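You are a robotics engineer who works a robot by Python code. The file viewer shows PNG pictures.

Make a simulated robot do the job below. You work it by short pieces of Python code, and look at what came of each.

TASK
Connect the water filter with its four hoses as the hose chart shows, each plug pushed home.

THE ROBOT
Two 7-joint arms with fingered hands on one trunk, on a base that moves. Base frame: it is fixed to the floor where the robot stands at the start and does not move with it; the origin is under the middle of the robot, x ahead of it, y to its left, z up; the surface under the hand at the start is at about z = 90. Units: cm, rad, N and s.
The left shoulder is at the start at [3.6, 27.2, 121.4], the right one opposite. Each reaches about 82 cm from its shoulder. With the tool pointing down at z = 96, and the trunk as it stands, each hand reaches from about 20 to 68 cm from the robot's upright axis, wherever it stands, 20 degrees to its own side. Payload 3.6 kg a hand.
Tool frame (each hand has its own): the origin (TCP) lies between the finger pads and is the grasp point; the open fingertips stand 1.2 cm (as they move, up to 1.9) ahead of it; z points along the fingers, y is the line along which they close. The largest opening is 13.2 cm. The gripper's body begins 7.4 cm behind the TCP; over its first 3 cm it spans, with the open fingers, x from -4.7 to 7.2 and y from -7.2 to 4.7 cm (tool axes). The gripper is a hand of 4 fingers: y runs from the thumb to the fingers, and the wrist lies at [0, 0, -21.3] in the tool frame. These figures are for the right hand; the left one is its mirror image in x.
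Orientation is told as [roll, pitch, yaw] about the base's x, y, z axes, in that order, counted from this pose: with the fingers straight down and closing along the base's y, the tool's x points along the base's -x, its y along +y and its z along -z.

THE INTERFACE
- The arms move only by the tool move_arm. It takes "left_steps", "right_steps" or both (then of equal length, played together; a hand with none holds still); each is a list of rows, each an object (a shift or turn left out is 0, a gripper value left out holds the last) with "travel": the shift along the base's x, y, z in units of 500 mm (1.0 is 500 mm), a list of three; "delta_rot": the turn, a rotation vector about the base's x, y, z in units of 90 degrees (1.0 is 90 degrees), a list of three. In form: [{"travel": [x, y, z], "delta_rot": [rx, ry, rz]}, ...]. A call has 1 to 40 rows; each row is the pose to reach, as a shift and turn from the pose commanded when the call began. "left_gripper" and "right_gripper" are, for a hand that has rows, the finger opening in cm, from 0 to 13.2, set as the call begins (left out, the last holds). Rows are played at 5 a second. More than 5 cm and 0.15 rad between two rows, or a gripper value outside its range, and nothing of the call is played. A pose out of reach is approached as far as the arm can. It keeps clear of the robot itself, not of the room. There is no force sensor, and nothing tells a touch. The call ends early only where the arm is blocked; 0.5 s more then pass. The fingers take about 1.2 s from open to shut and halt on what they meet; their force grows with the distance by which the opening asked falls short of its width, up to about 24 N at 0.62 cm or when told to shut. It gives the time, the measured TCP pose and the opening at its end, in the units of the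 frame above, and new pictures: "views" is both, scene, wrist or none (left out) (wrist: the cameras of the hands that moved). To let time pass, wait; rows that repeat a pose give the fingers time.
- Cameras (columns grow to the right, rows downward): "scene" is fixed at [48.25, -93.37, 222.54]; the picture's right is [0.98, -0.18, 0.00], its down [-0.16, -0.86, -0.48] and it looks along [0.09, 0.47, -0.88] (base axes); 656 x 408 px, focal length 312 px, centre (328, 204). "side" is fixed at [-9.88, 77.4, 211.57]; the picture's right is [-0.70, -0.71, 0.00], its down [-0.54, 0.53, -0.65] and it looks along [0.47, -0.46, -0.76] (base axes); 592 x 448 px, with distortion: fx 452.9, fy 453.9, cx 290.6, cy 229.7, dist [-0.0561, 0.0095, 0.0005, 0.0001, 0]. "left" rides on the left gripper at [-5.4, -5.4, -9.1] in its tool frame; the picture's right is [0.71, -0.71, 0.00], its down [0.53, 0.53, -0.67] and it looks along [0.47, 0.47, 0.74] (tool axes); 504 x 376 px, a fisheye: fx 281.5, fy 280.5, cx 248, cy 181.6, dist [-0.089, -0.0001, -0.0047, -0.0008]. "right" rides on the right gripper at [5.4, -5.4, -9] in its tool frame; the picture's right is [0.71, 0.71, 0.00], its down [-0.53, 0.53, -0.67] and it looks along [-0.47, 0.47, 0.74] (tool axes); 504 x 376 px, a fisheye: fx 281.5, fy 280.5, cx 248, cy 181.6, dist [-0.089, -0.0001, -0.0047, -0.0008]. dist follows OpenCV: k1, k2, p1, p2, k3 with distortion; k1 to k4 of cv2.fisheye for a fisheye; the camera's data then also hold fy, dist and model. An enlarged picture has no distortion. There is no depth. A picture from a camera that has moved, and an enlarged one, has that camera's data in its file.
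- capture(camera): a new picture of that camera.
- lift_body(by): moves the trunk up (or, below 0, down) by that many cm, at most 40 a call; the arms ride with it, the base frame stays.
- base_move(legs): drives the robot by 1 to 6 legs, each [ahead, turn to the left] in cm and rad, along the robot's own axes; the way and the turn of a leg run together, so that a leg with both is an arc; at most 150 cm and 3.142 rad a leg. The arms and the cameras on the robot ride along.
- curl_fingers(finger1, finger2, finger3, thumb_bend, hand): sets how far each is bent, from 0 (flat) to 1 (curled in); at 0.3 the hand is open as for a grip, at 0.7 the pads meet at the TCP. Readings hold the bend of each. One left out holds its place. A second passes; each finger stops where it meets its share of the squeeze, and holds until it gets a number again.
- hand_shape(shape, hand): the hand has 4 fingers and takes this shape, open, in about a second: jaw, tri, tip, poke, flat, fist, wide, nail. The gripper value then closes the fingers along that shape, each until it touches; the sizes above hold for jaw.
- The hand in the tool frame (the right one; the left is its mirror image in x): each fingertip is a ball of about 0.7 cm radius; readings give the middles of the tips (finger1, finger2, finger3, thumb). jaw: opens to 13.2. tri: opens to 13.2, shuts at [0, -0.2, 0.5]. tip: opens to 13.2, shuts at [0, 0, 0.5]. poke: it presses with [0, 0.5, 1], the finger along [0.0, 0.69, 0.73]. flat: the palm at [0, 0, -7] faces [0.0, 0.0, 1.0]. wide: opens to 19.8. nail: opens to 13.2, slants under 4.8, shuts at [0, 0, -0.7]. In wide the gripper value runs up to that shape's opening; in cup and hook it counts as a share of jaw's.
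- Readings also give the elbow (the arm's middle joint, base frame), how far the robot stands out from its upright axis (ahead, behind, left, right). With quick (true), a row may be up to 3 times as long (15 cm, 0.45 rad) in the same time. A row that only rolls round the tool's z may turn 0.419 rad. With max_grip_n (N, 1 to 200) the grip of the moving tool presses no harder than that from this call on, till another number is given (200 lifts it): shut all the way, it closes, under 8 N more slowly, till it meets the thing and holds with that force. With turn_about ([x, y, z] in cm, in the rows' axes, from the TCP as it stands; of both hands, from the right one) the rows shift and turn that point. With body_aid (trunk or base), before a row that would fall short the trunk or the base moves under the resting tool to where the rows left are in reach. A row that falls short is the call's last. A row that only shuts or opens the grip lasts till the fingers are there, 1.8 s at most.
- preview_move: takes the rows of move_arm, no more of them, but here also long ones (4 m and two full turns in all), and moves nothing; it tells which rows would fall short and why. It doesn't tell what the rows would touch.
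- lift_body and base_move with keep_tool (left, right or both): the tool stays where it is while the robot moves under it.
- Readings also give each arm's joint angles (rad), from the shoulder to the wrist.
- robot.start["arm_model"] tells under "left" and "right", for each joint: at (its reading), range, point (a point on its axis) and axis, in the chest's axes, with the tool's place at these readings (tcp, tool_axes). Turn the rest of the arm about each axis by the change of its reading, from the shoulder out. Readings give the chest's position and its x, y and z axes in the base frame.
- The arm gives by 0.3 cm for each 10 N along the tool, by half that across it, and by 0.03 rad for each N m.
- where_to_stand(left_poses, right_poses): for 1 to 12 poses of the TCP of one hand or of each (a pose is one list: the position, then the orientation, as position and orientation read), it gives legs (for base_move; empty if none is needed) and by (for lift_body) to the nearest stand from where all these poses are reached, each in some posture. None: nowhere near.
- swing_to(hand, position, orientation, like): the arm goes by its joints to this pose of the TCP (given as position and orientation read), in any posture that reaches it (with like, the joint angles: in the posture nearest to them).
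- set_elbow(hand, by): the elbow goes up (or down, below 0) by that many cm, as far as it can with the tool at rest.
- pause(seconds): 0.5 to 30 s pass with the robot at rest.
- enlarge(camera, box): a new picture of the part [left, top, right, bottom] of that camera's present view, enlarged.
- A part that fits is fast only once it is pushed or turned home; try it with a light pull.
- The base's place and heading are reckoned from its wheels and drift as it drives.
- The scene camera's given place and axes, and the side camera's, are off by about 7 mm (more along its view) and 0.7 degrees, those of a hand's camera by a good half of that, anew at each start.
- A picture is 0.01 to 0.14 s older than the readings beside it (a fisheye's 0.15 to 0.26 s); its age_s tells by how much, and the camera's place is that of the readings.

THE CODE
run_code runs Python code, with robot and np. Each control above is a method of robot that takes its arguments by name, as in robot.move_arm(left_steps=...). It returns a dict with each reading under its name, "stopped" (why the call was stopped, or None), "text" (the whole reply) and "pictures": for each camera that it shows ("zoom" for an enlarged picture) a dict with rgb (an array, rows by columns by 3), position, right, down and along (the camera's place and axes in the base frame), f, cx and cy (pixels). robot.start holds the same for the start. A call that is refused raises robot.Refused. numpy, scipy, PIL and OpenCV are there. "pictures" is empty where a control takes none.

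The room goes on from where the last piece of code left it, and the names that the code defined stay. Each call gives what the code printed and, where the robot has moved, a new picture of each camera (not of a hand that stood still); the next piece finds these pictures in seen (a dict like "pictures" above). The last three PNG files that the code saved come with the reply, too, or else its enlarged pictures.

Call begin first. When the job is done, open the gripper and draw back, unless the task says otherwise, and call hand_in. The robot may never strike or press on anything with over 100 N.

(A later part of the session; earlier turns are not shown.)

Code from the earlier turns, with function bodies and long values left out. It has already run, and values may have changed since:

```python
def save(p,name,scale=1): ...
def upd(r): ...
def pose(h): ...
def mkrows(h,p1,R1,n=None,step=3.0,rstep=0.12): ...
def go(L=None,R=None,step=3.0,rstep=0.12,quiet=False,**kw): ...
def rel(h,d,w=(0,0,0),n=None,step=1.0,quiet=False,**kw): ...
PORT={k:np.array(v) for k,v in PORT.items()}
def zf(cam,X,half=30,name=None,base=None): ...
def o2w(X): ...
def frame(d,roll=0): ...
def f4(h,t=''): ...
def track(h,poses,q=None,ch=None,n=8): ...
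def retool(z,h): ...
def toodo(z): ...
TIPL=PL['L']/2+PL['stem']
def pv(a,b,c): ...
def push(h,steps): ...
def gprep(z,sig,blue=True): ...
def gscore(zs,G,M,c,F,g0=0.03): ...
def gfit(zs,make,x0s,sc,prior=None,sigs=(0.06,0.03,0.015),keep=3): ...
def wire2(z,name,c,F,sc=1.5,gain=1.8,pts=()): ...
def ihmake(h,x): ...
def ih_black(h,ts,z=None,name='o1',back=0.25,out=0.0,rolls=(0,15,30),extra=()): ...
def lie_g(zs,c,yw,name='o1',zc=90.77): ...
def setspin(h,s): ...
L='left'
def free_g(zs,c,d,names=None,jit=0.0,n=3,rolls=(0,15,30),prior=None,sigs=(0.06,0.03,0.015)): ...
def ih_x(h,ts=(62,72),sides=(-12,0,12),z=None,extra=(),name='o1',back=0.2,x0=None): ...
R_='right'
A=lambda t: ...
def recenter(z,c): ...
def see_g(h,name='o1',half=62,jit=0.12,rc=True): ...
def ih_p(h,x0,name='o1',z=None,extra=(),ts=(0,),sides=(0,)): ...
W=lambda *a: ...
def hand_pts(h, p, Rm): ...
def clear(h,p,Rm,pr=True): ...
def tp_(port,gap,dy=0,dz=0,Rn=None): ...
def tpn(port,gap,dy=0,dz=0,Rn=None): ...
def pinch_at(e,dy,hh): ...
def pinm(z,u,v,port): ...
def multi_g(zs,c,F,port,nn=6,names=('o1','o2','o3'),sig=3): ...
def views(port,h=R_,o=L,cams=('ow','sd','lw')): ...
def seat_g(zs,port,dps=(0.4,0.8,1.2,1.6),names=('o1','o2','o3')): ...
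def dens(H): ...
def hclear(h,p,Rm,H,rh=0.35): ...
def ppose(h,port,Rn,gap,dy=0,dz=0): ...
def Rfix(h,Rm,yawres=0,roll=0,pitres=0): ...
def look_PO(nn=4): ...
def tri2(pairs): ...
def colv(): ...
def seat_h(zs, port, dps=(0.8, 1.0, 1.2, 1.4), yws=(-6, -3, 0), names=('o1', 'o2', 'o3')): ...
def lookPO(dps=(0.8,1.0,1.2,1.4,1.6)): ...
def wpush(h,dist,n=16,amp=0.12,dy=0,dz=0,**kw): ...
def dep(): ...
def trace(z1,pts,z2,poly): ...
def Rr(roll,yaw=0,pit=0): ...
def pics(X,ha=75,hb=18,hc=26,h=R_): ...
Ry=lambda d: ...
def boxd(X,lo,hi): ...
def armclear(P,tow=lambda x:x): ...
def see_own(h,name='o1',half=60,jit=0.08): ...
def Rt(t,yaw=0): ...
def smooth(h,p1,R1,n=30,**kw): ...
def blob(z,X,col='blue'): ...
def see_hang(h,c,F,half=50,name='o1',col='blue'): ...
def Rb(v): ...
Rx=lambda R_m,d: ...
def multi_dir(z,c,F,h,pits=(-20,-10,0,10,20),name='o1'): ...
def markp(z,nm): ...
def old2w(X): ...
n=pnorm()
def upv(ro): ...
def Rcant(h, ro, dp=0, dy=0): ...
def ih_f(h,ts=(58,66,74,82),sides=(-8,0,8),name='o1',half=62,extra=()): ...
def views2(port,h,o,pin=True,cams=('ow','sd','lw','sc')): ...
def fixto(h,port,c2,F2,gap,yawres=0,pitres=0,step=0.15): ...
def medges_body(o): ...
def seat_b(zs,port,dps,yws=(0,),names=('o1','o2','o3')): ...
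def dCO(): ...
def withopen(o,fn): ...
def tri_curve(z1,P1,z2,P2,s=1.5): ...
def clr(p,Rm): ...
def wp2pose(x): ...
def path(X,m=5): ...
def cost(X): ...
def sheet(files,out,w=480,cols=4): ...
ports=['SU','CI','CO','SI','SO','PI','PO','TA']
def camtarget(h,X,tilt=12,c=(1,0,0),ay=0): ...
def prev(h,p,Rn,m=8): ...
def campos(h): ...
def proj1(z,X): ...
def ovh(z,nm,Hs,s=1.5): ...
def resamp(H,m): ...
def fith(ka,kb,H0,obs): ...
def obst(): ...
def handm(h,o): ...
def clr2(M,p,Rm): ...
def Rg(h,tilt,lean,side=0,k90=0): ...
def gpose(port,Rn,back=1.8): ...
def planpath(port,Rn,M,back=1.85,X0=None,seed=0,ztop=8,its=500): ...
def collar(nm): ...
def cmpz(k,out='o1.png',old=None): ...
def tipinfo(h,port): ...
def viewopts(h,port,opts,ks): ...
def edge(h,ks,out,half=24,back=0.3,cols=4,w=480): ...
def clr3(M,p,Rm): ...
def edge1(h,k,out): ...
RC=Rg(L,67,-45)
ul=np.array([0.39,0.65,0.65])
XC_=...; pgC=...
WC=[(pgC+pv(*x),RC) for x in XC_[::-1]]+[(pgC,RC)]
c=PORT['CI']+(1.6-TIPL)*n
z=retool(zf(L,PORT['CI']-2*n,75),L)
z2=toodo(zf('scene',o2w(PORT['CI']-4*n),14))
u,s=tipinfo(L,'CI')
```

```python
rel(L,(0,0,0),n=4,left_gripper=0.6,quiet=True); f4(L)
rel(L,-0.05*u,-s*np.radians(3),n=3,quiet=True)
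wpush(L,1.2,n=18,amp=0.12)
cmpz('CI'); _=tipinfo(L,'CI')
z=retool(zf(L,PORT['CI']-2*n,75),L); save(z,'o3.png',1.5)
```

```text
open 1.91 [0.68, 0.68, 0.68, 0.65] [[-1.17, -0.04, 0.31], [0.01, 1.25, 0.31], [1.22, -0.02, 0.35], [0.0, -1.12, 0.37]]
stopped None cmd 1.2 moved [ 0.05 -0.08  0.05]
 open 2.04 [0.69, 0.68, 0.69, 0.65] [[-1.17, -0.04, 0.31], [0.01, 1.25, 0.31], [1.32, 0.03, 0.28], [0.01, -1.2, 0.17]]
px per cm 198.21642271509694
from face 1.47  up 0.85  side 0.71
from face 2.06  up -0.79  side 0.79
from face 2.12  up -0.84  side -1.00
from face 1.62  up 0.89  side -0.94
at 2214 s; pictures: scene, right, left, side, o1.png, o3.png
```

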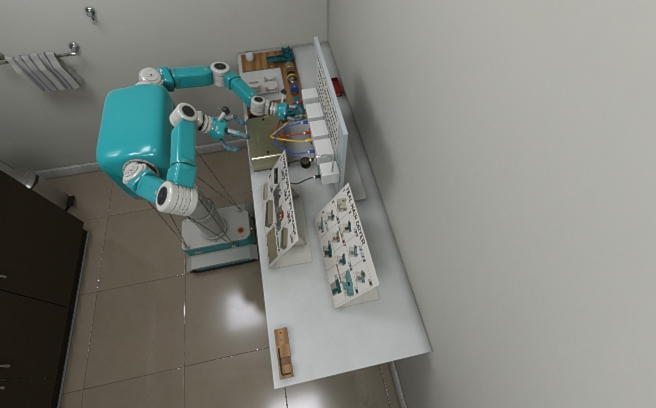

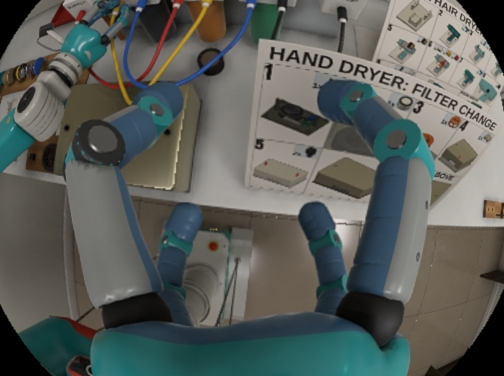

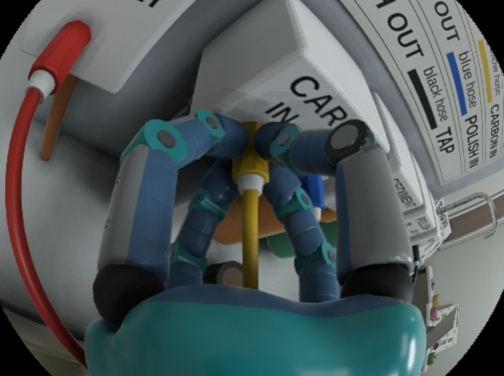

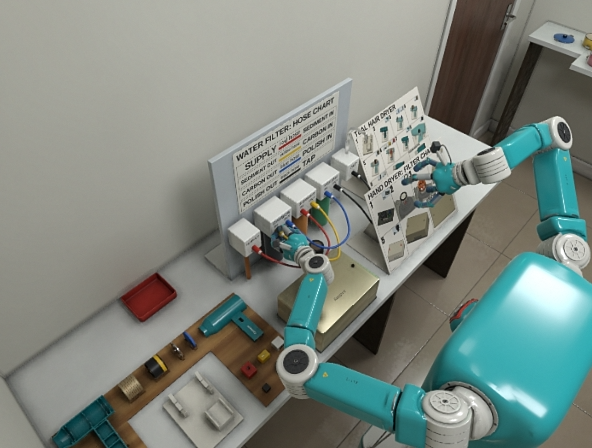

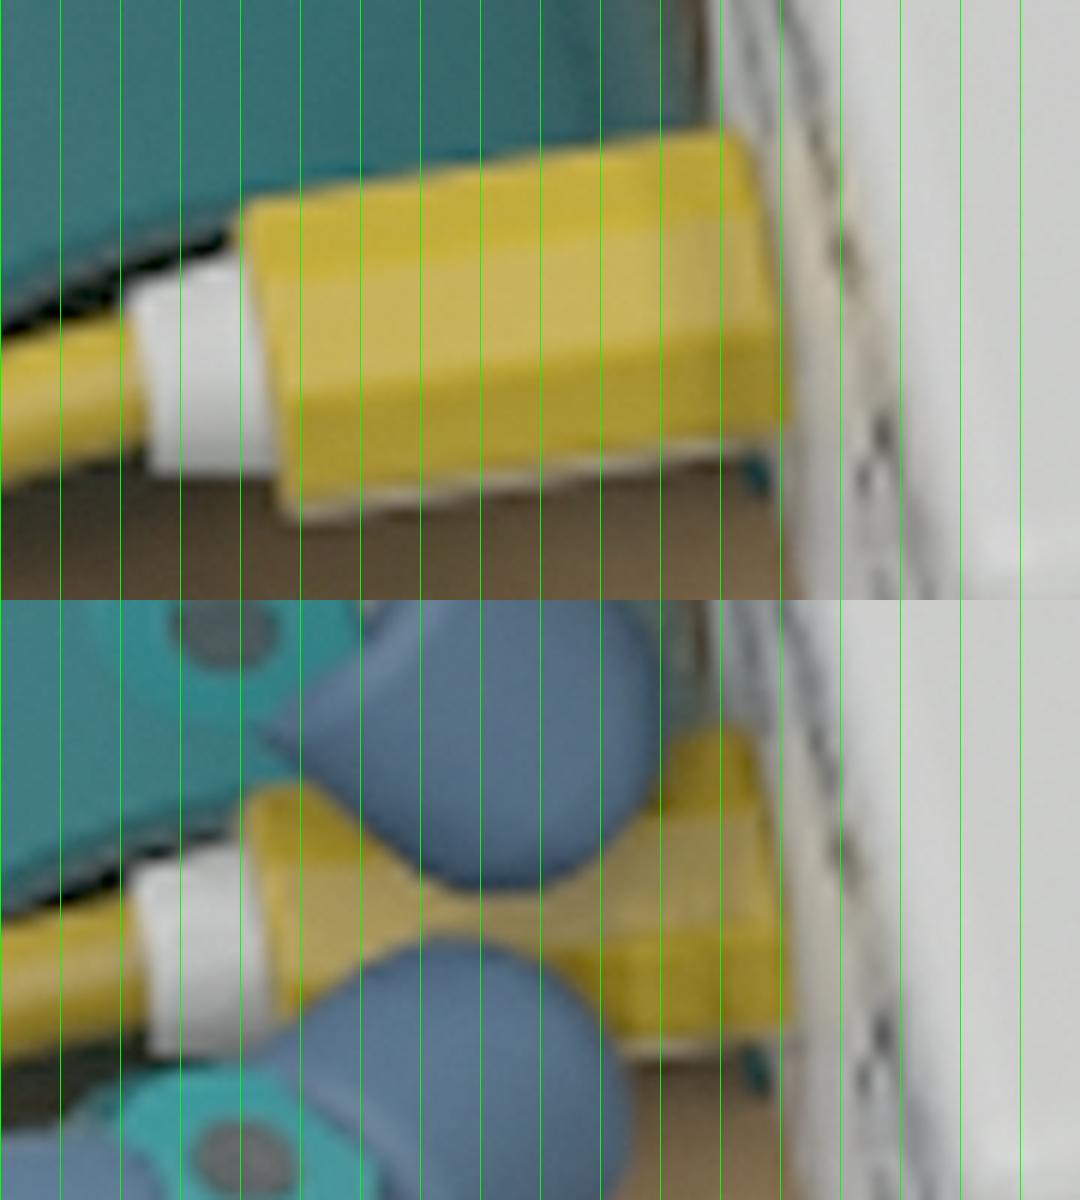

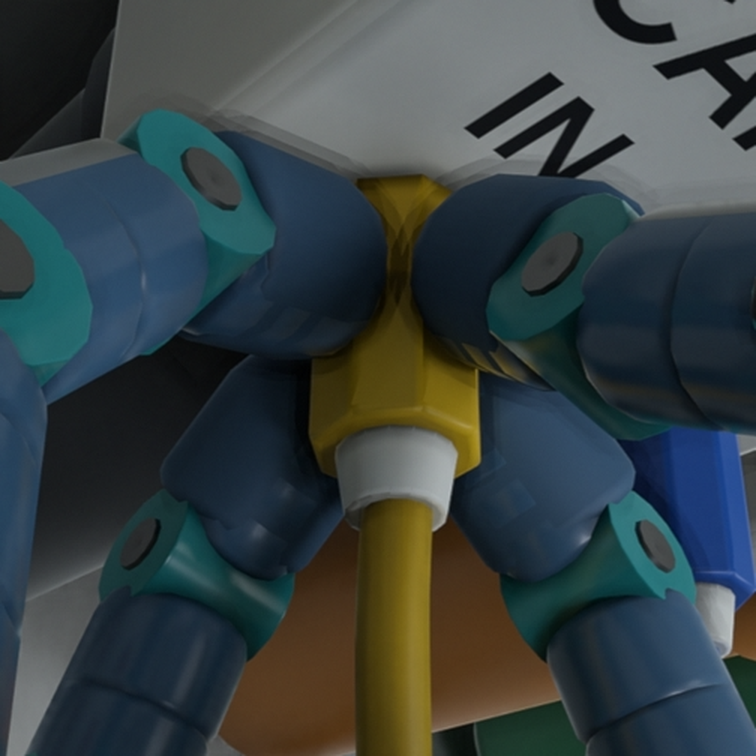

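```python
push(L,[-0.5,-0.45])
rel(L,-0.2*n,n=5,left_gripper=3.0); _=tipinfo(L,'CI')
go(L=(pgC+pv(-0.5,0.05,0.05),RC),step=0.3,rstep=0.03)
go(L=WC[3],step=0.4); go(L=WC[2],step=0.5)
cmpz('CI')
z=retool(zf(L,PORT['CI']-2.5*n,75),L); save(z,'o3.png',1.5)
```

```text
cmd -0.50 moved -0.02 [-0.02  0.    0.  ]
cmd -0.95 moved 0.02 [ 0.02  0.   -0.06]
 open 1.97 [0.68, 0.68, 0.69, 0.65] [[-1.17, -0.04, 0.31], [0.01, 1.25, 0.31], [1.15, 0.04, 0.37], [0.01, -1.2, 0.17]]
left [ 47.02  19.8  110.18] [-76.3, 1.7, 77.4] open 3.04 q [1.21, 0.59, -1.15, 1.5, 0.06, -0.87, -1.74] elb [11.0, 48.0, 116.0]
from face 1.36  up 1.44  side 1.32
from face 2.37  up -1.34  side 1.33
from face 2.34  up -1.44  side -1.65
from face 1.31  up 1.58  side -1.68
left [ 46.73  19.86 110.  ] [-74.1, 2.2, 75.4] open 3.04 q [1.23, 0.62, -1.16, 1.52, 0.14, -0.84, -1.78] elb [10.0, 49.0, 117.0]
left [ 44.76  20.04 110.42] [-74.1, 2.2, 75.4] open 3.04 q [1.21, 0.66, -1.16, 1.62, 0.13, -0.9, -1.76] elb [10.0, 50.0, 117.0]
left [ 43.85  21.68 111.92] [-73.6, 2.2, 75.5] open 3.04 q [1.22, 0.72, -1.15, 1.7, 0.19, -0.92, -1.78] elb [10.0, 52.0, 118.0]
px per cm 198.21642271509694
at 2224 s; pictures: scene, left, side, o1.png, o3.png
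```

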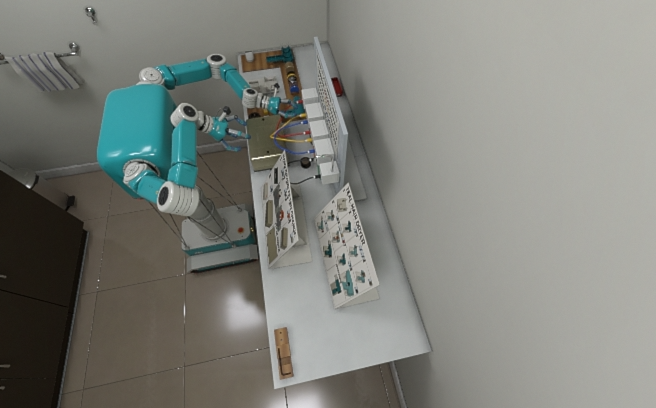

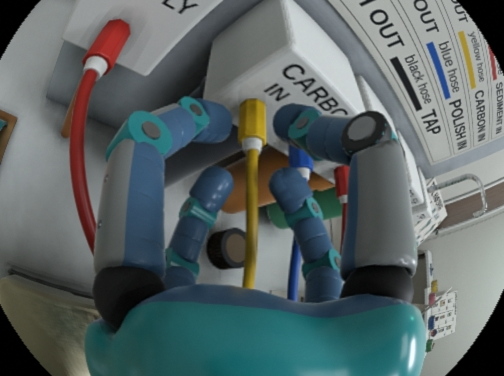

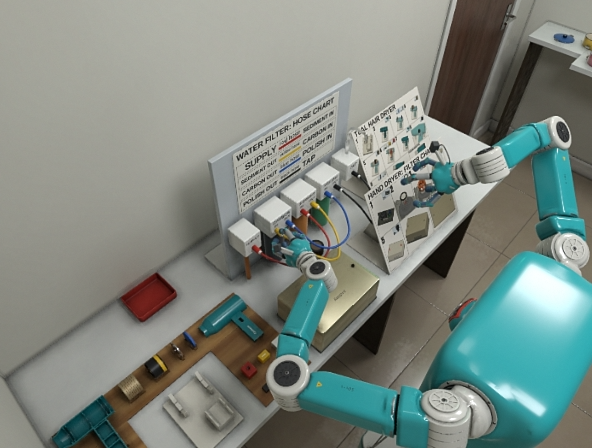

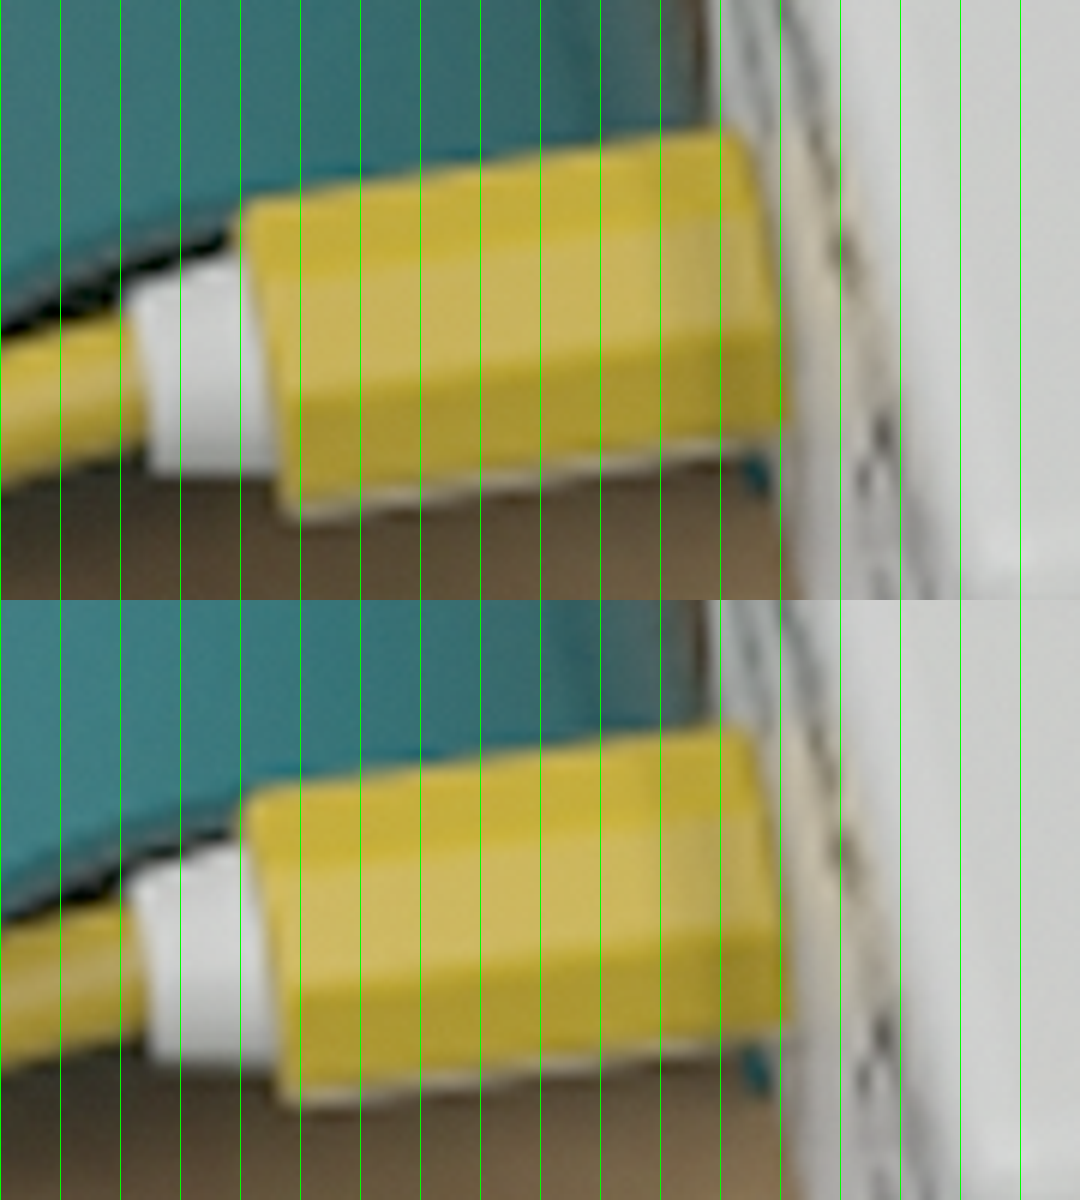

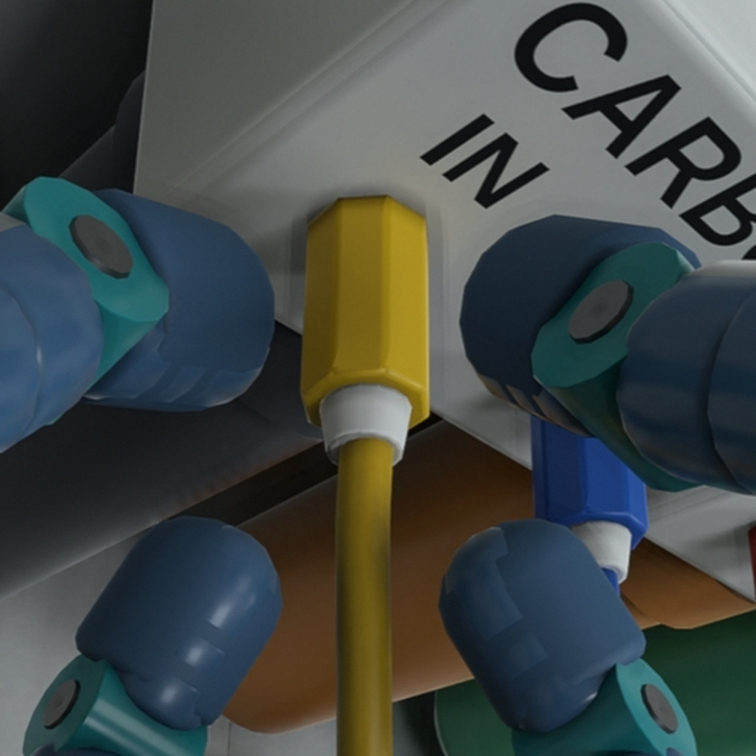

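```python
go(L=WC[1],step=0.6); go(L=WC[0],step=1); go(L=(WC[0][0]+np.array([-2,2,6]),RC),step=1.5)
XC=PORT['CI']+pv(-0.1,7,20); p,Rn=camtarget(L,XC,24,(1,0.4,0),-0.5); clear(L,p,Rn)
t=robot.preview_move(left_steps=mkrows(L,p,Rn,10))['text'].split('\n')[0]; print(t)
if t.startswith('every'):
    go(L=(p,Rn),step=1.5,rstep=0.09); upd(robot.pause(seconds=1)); edge(L,ports[:6],'o1.png',32,cols=3,w=520)
```

```text
left [ 44.39  22.82 113.7 ] [-74.0, 2.2, 75.3] open 3.04 q [1.24, 0.77, -1.14, 1.7, 0.23, -0.9, -1.8] elb [9.0, 53.0, 120.0]
left [ 44.13  23.21 118.17] [-74.0, 2.2, 76.0] open 3.04 q [1.32, 0.8, -1.12, 1.73, 0.35, -0.94, -1.84] elb [10.0, 53.0, 122.0]
left [ 42.03  25.43 124.02] [-73.9, 2.2, 75.6] open 3.04 q [1.41, 0.93, -1.08, 1.82, 0.52, -0.98, -1.9] elb [8.0, 55.0, 126.0]
left [ 54.4  17.5 121.4] {'sign': 9, 'heads': np.float64(5.24), 'panel': np.float64(5.54), 'spout': 9}
every row is in reach
left [ 45.57  19.17 121.47] [-31.3, 17.5, 64.8] open 3.04 q [1.7, 0.48, -1.03, 0.68, 1.69, -1.29, -2.96] elb [12.0, 40.0, 131.0]
cam ahead of face -0.27
at 2231 s; pictures: scene, left, side, o1.png
```

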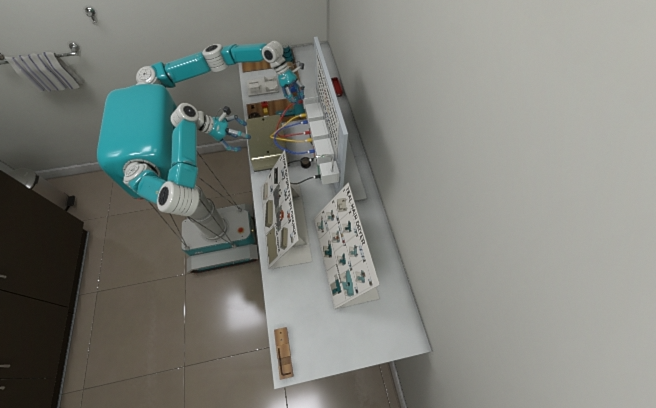

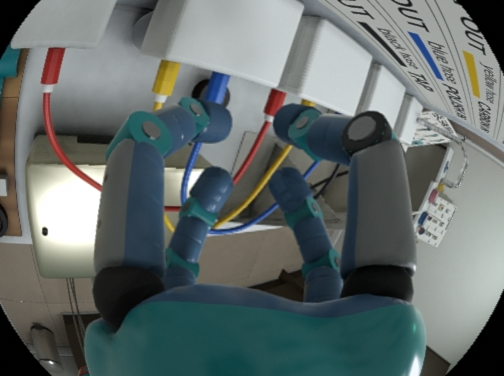

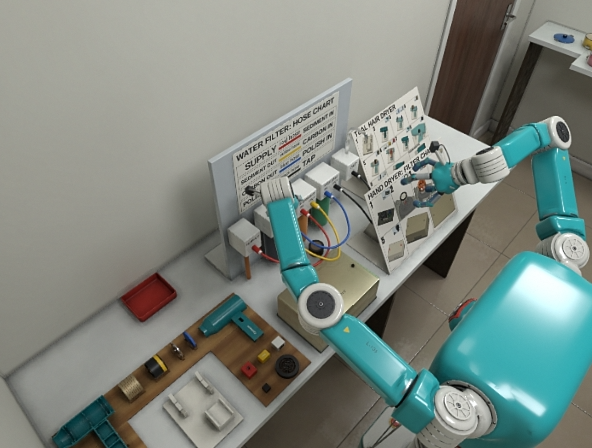

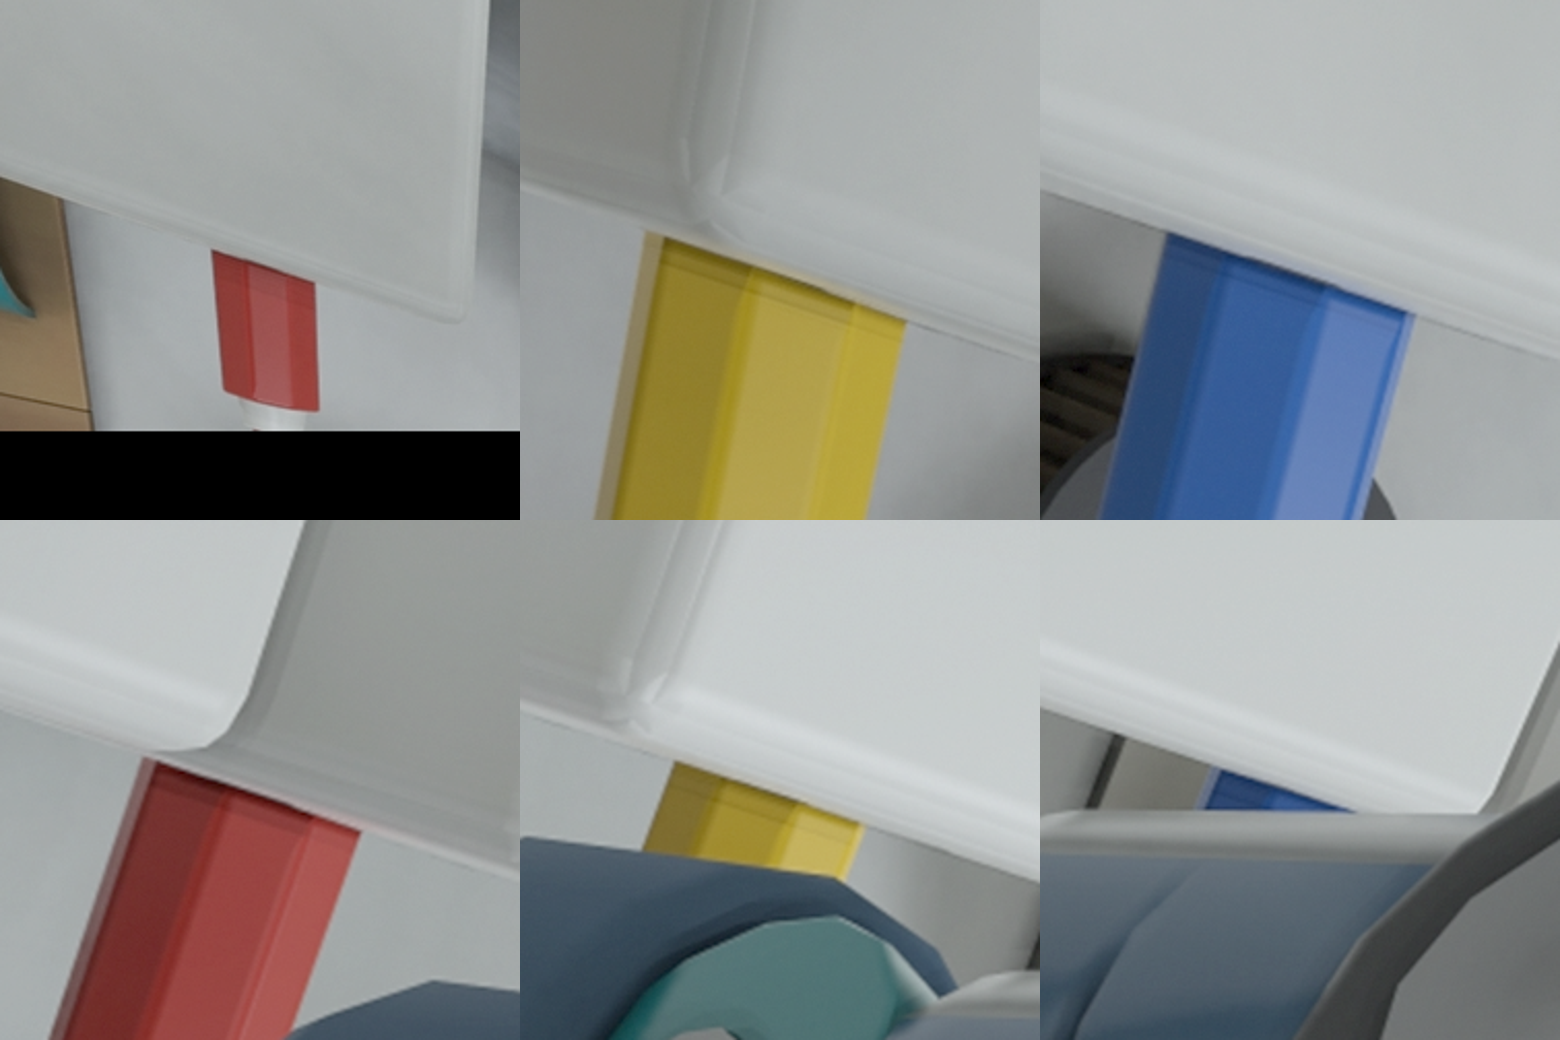

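```python
XC=PORT['CI']+pv(-10,16,24); p,Rn=camtarget(L,XC,35,(1,0.6,0),-0.45); go(L=(p,Rn),step=2)
go(L=(p+np.array([-13,16,0]),Rn),step=2.5,left_gripper=8)
r=upd(robot.pause(seconds=3))
z=zf('side',np.array([56,5,113.]),75); save(z,'o1.png',2)
z=zf('scene',np.array([50,3,108.]),48); save(z,'o2.png',2)
print(o2w(pose(L)[0]).round(1),o2w(pose(R_)[0]).round(1),r['left_opening'],r['right_opening'])
```

```text
left [ 37.84  26.84 125.67] [-37.7, 18.7, 74.5] open 3.04 q [1.59, 0.96, -1.0, 1.5, 1.58, -1.2, -2.4] elb [8.0, 55.0, 132.0]
left [ 25.08  43.18 125.74] [-37.9, 18.8, 74.5] open 7.93 q [1.32, 1.61, -0.81, 1.93, 1.92, -1.15, -2.6] elb [-9.0, 67.0, 132.0]
[ 33.8  41.4 125.7] [ 30.   -7.9 130. ] 7.93 7.95
at 2238 s; pictures: scene, left, side, o1.png, o2.png
```

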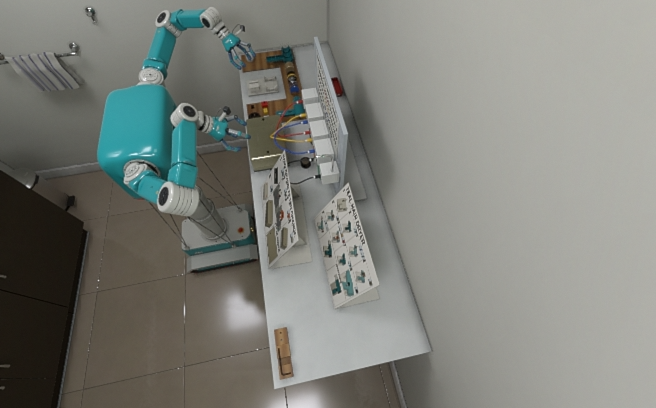

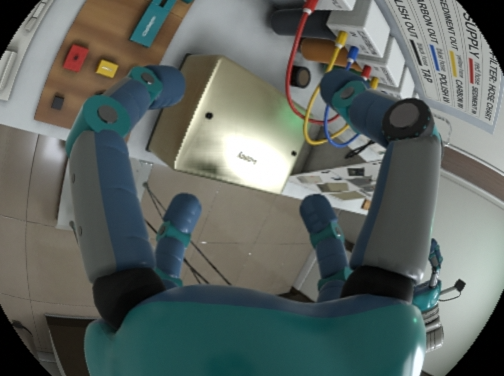

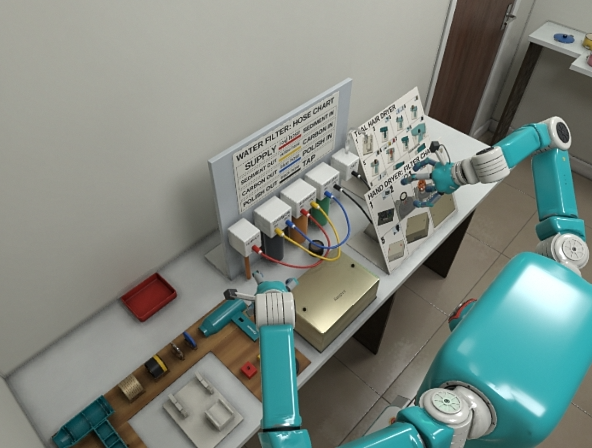

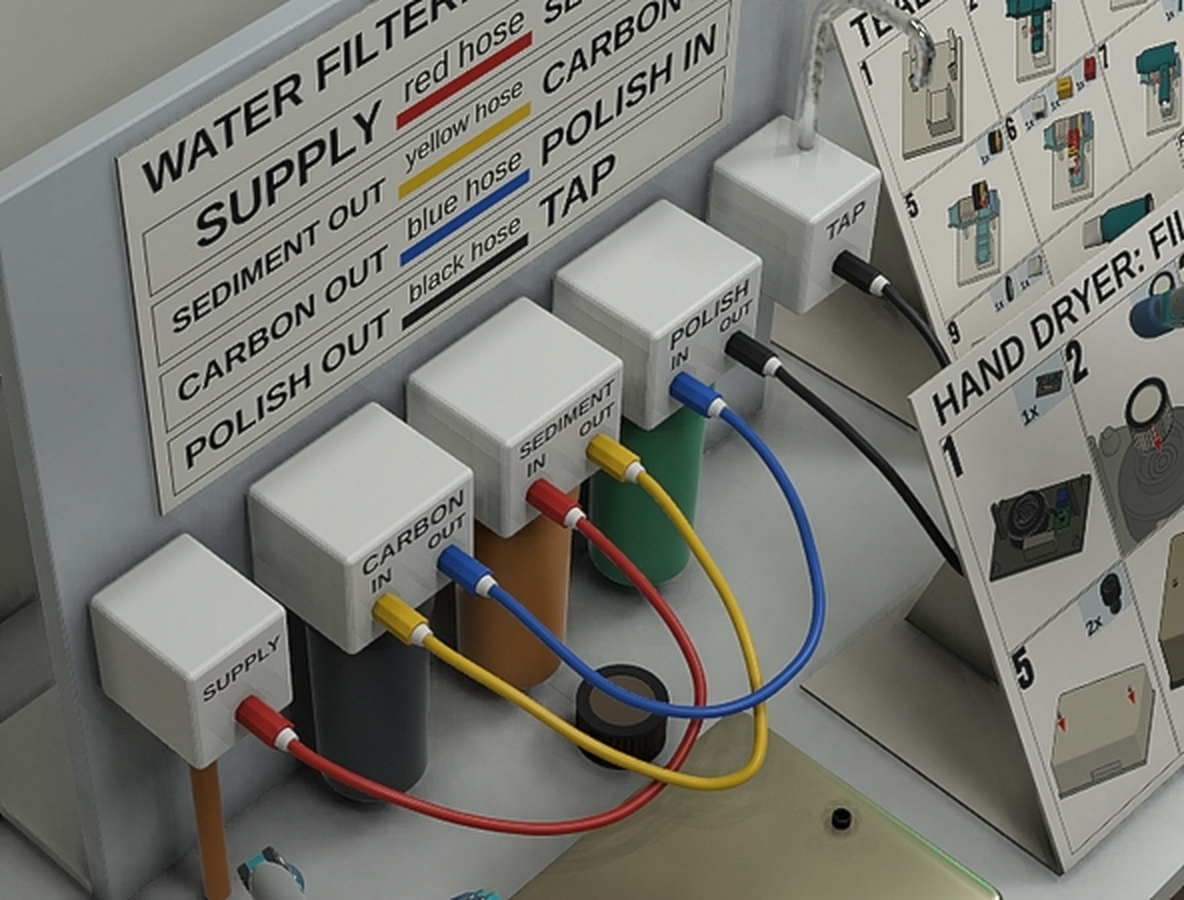

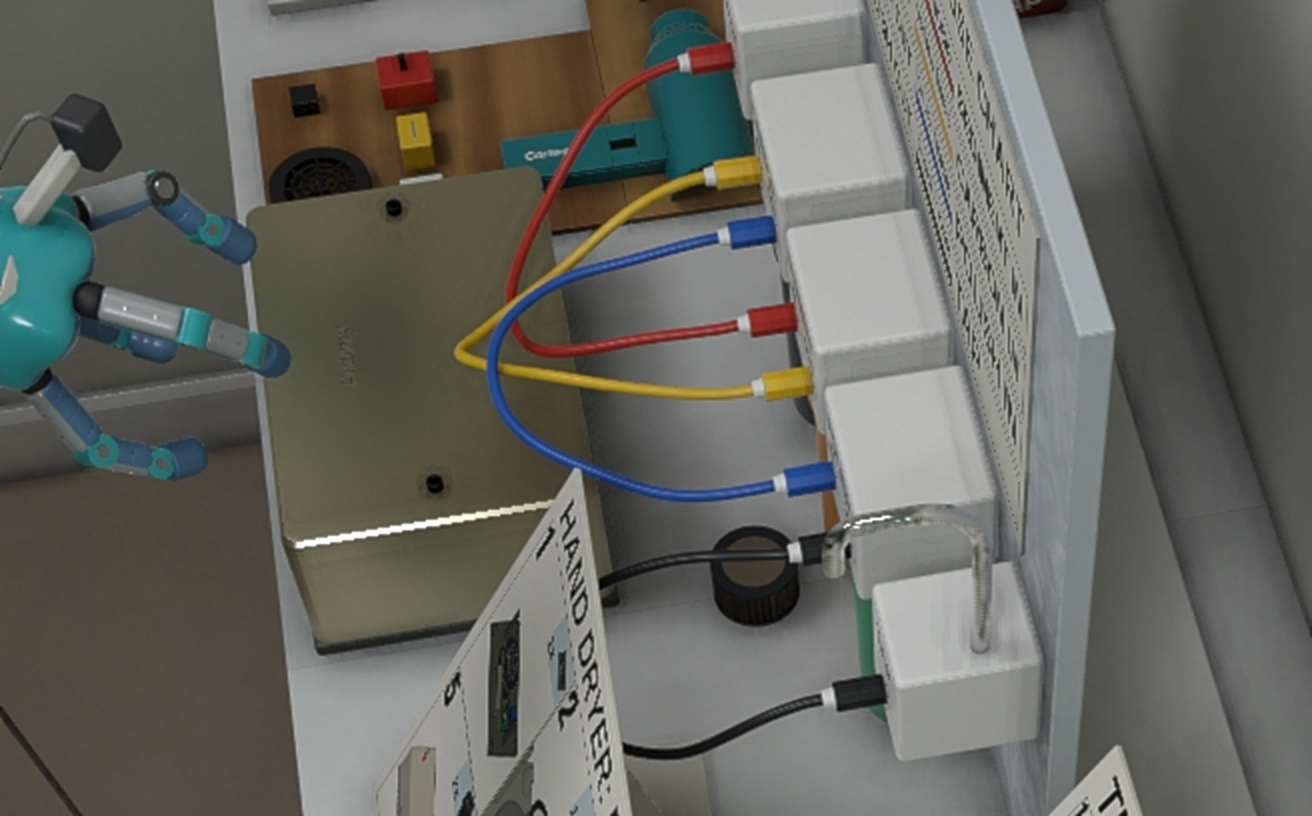

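Request:
hand_in()

```text
Handed in.
```

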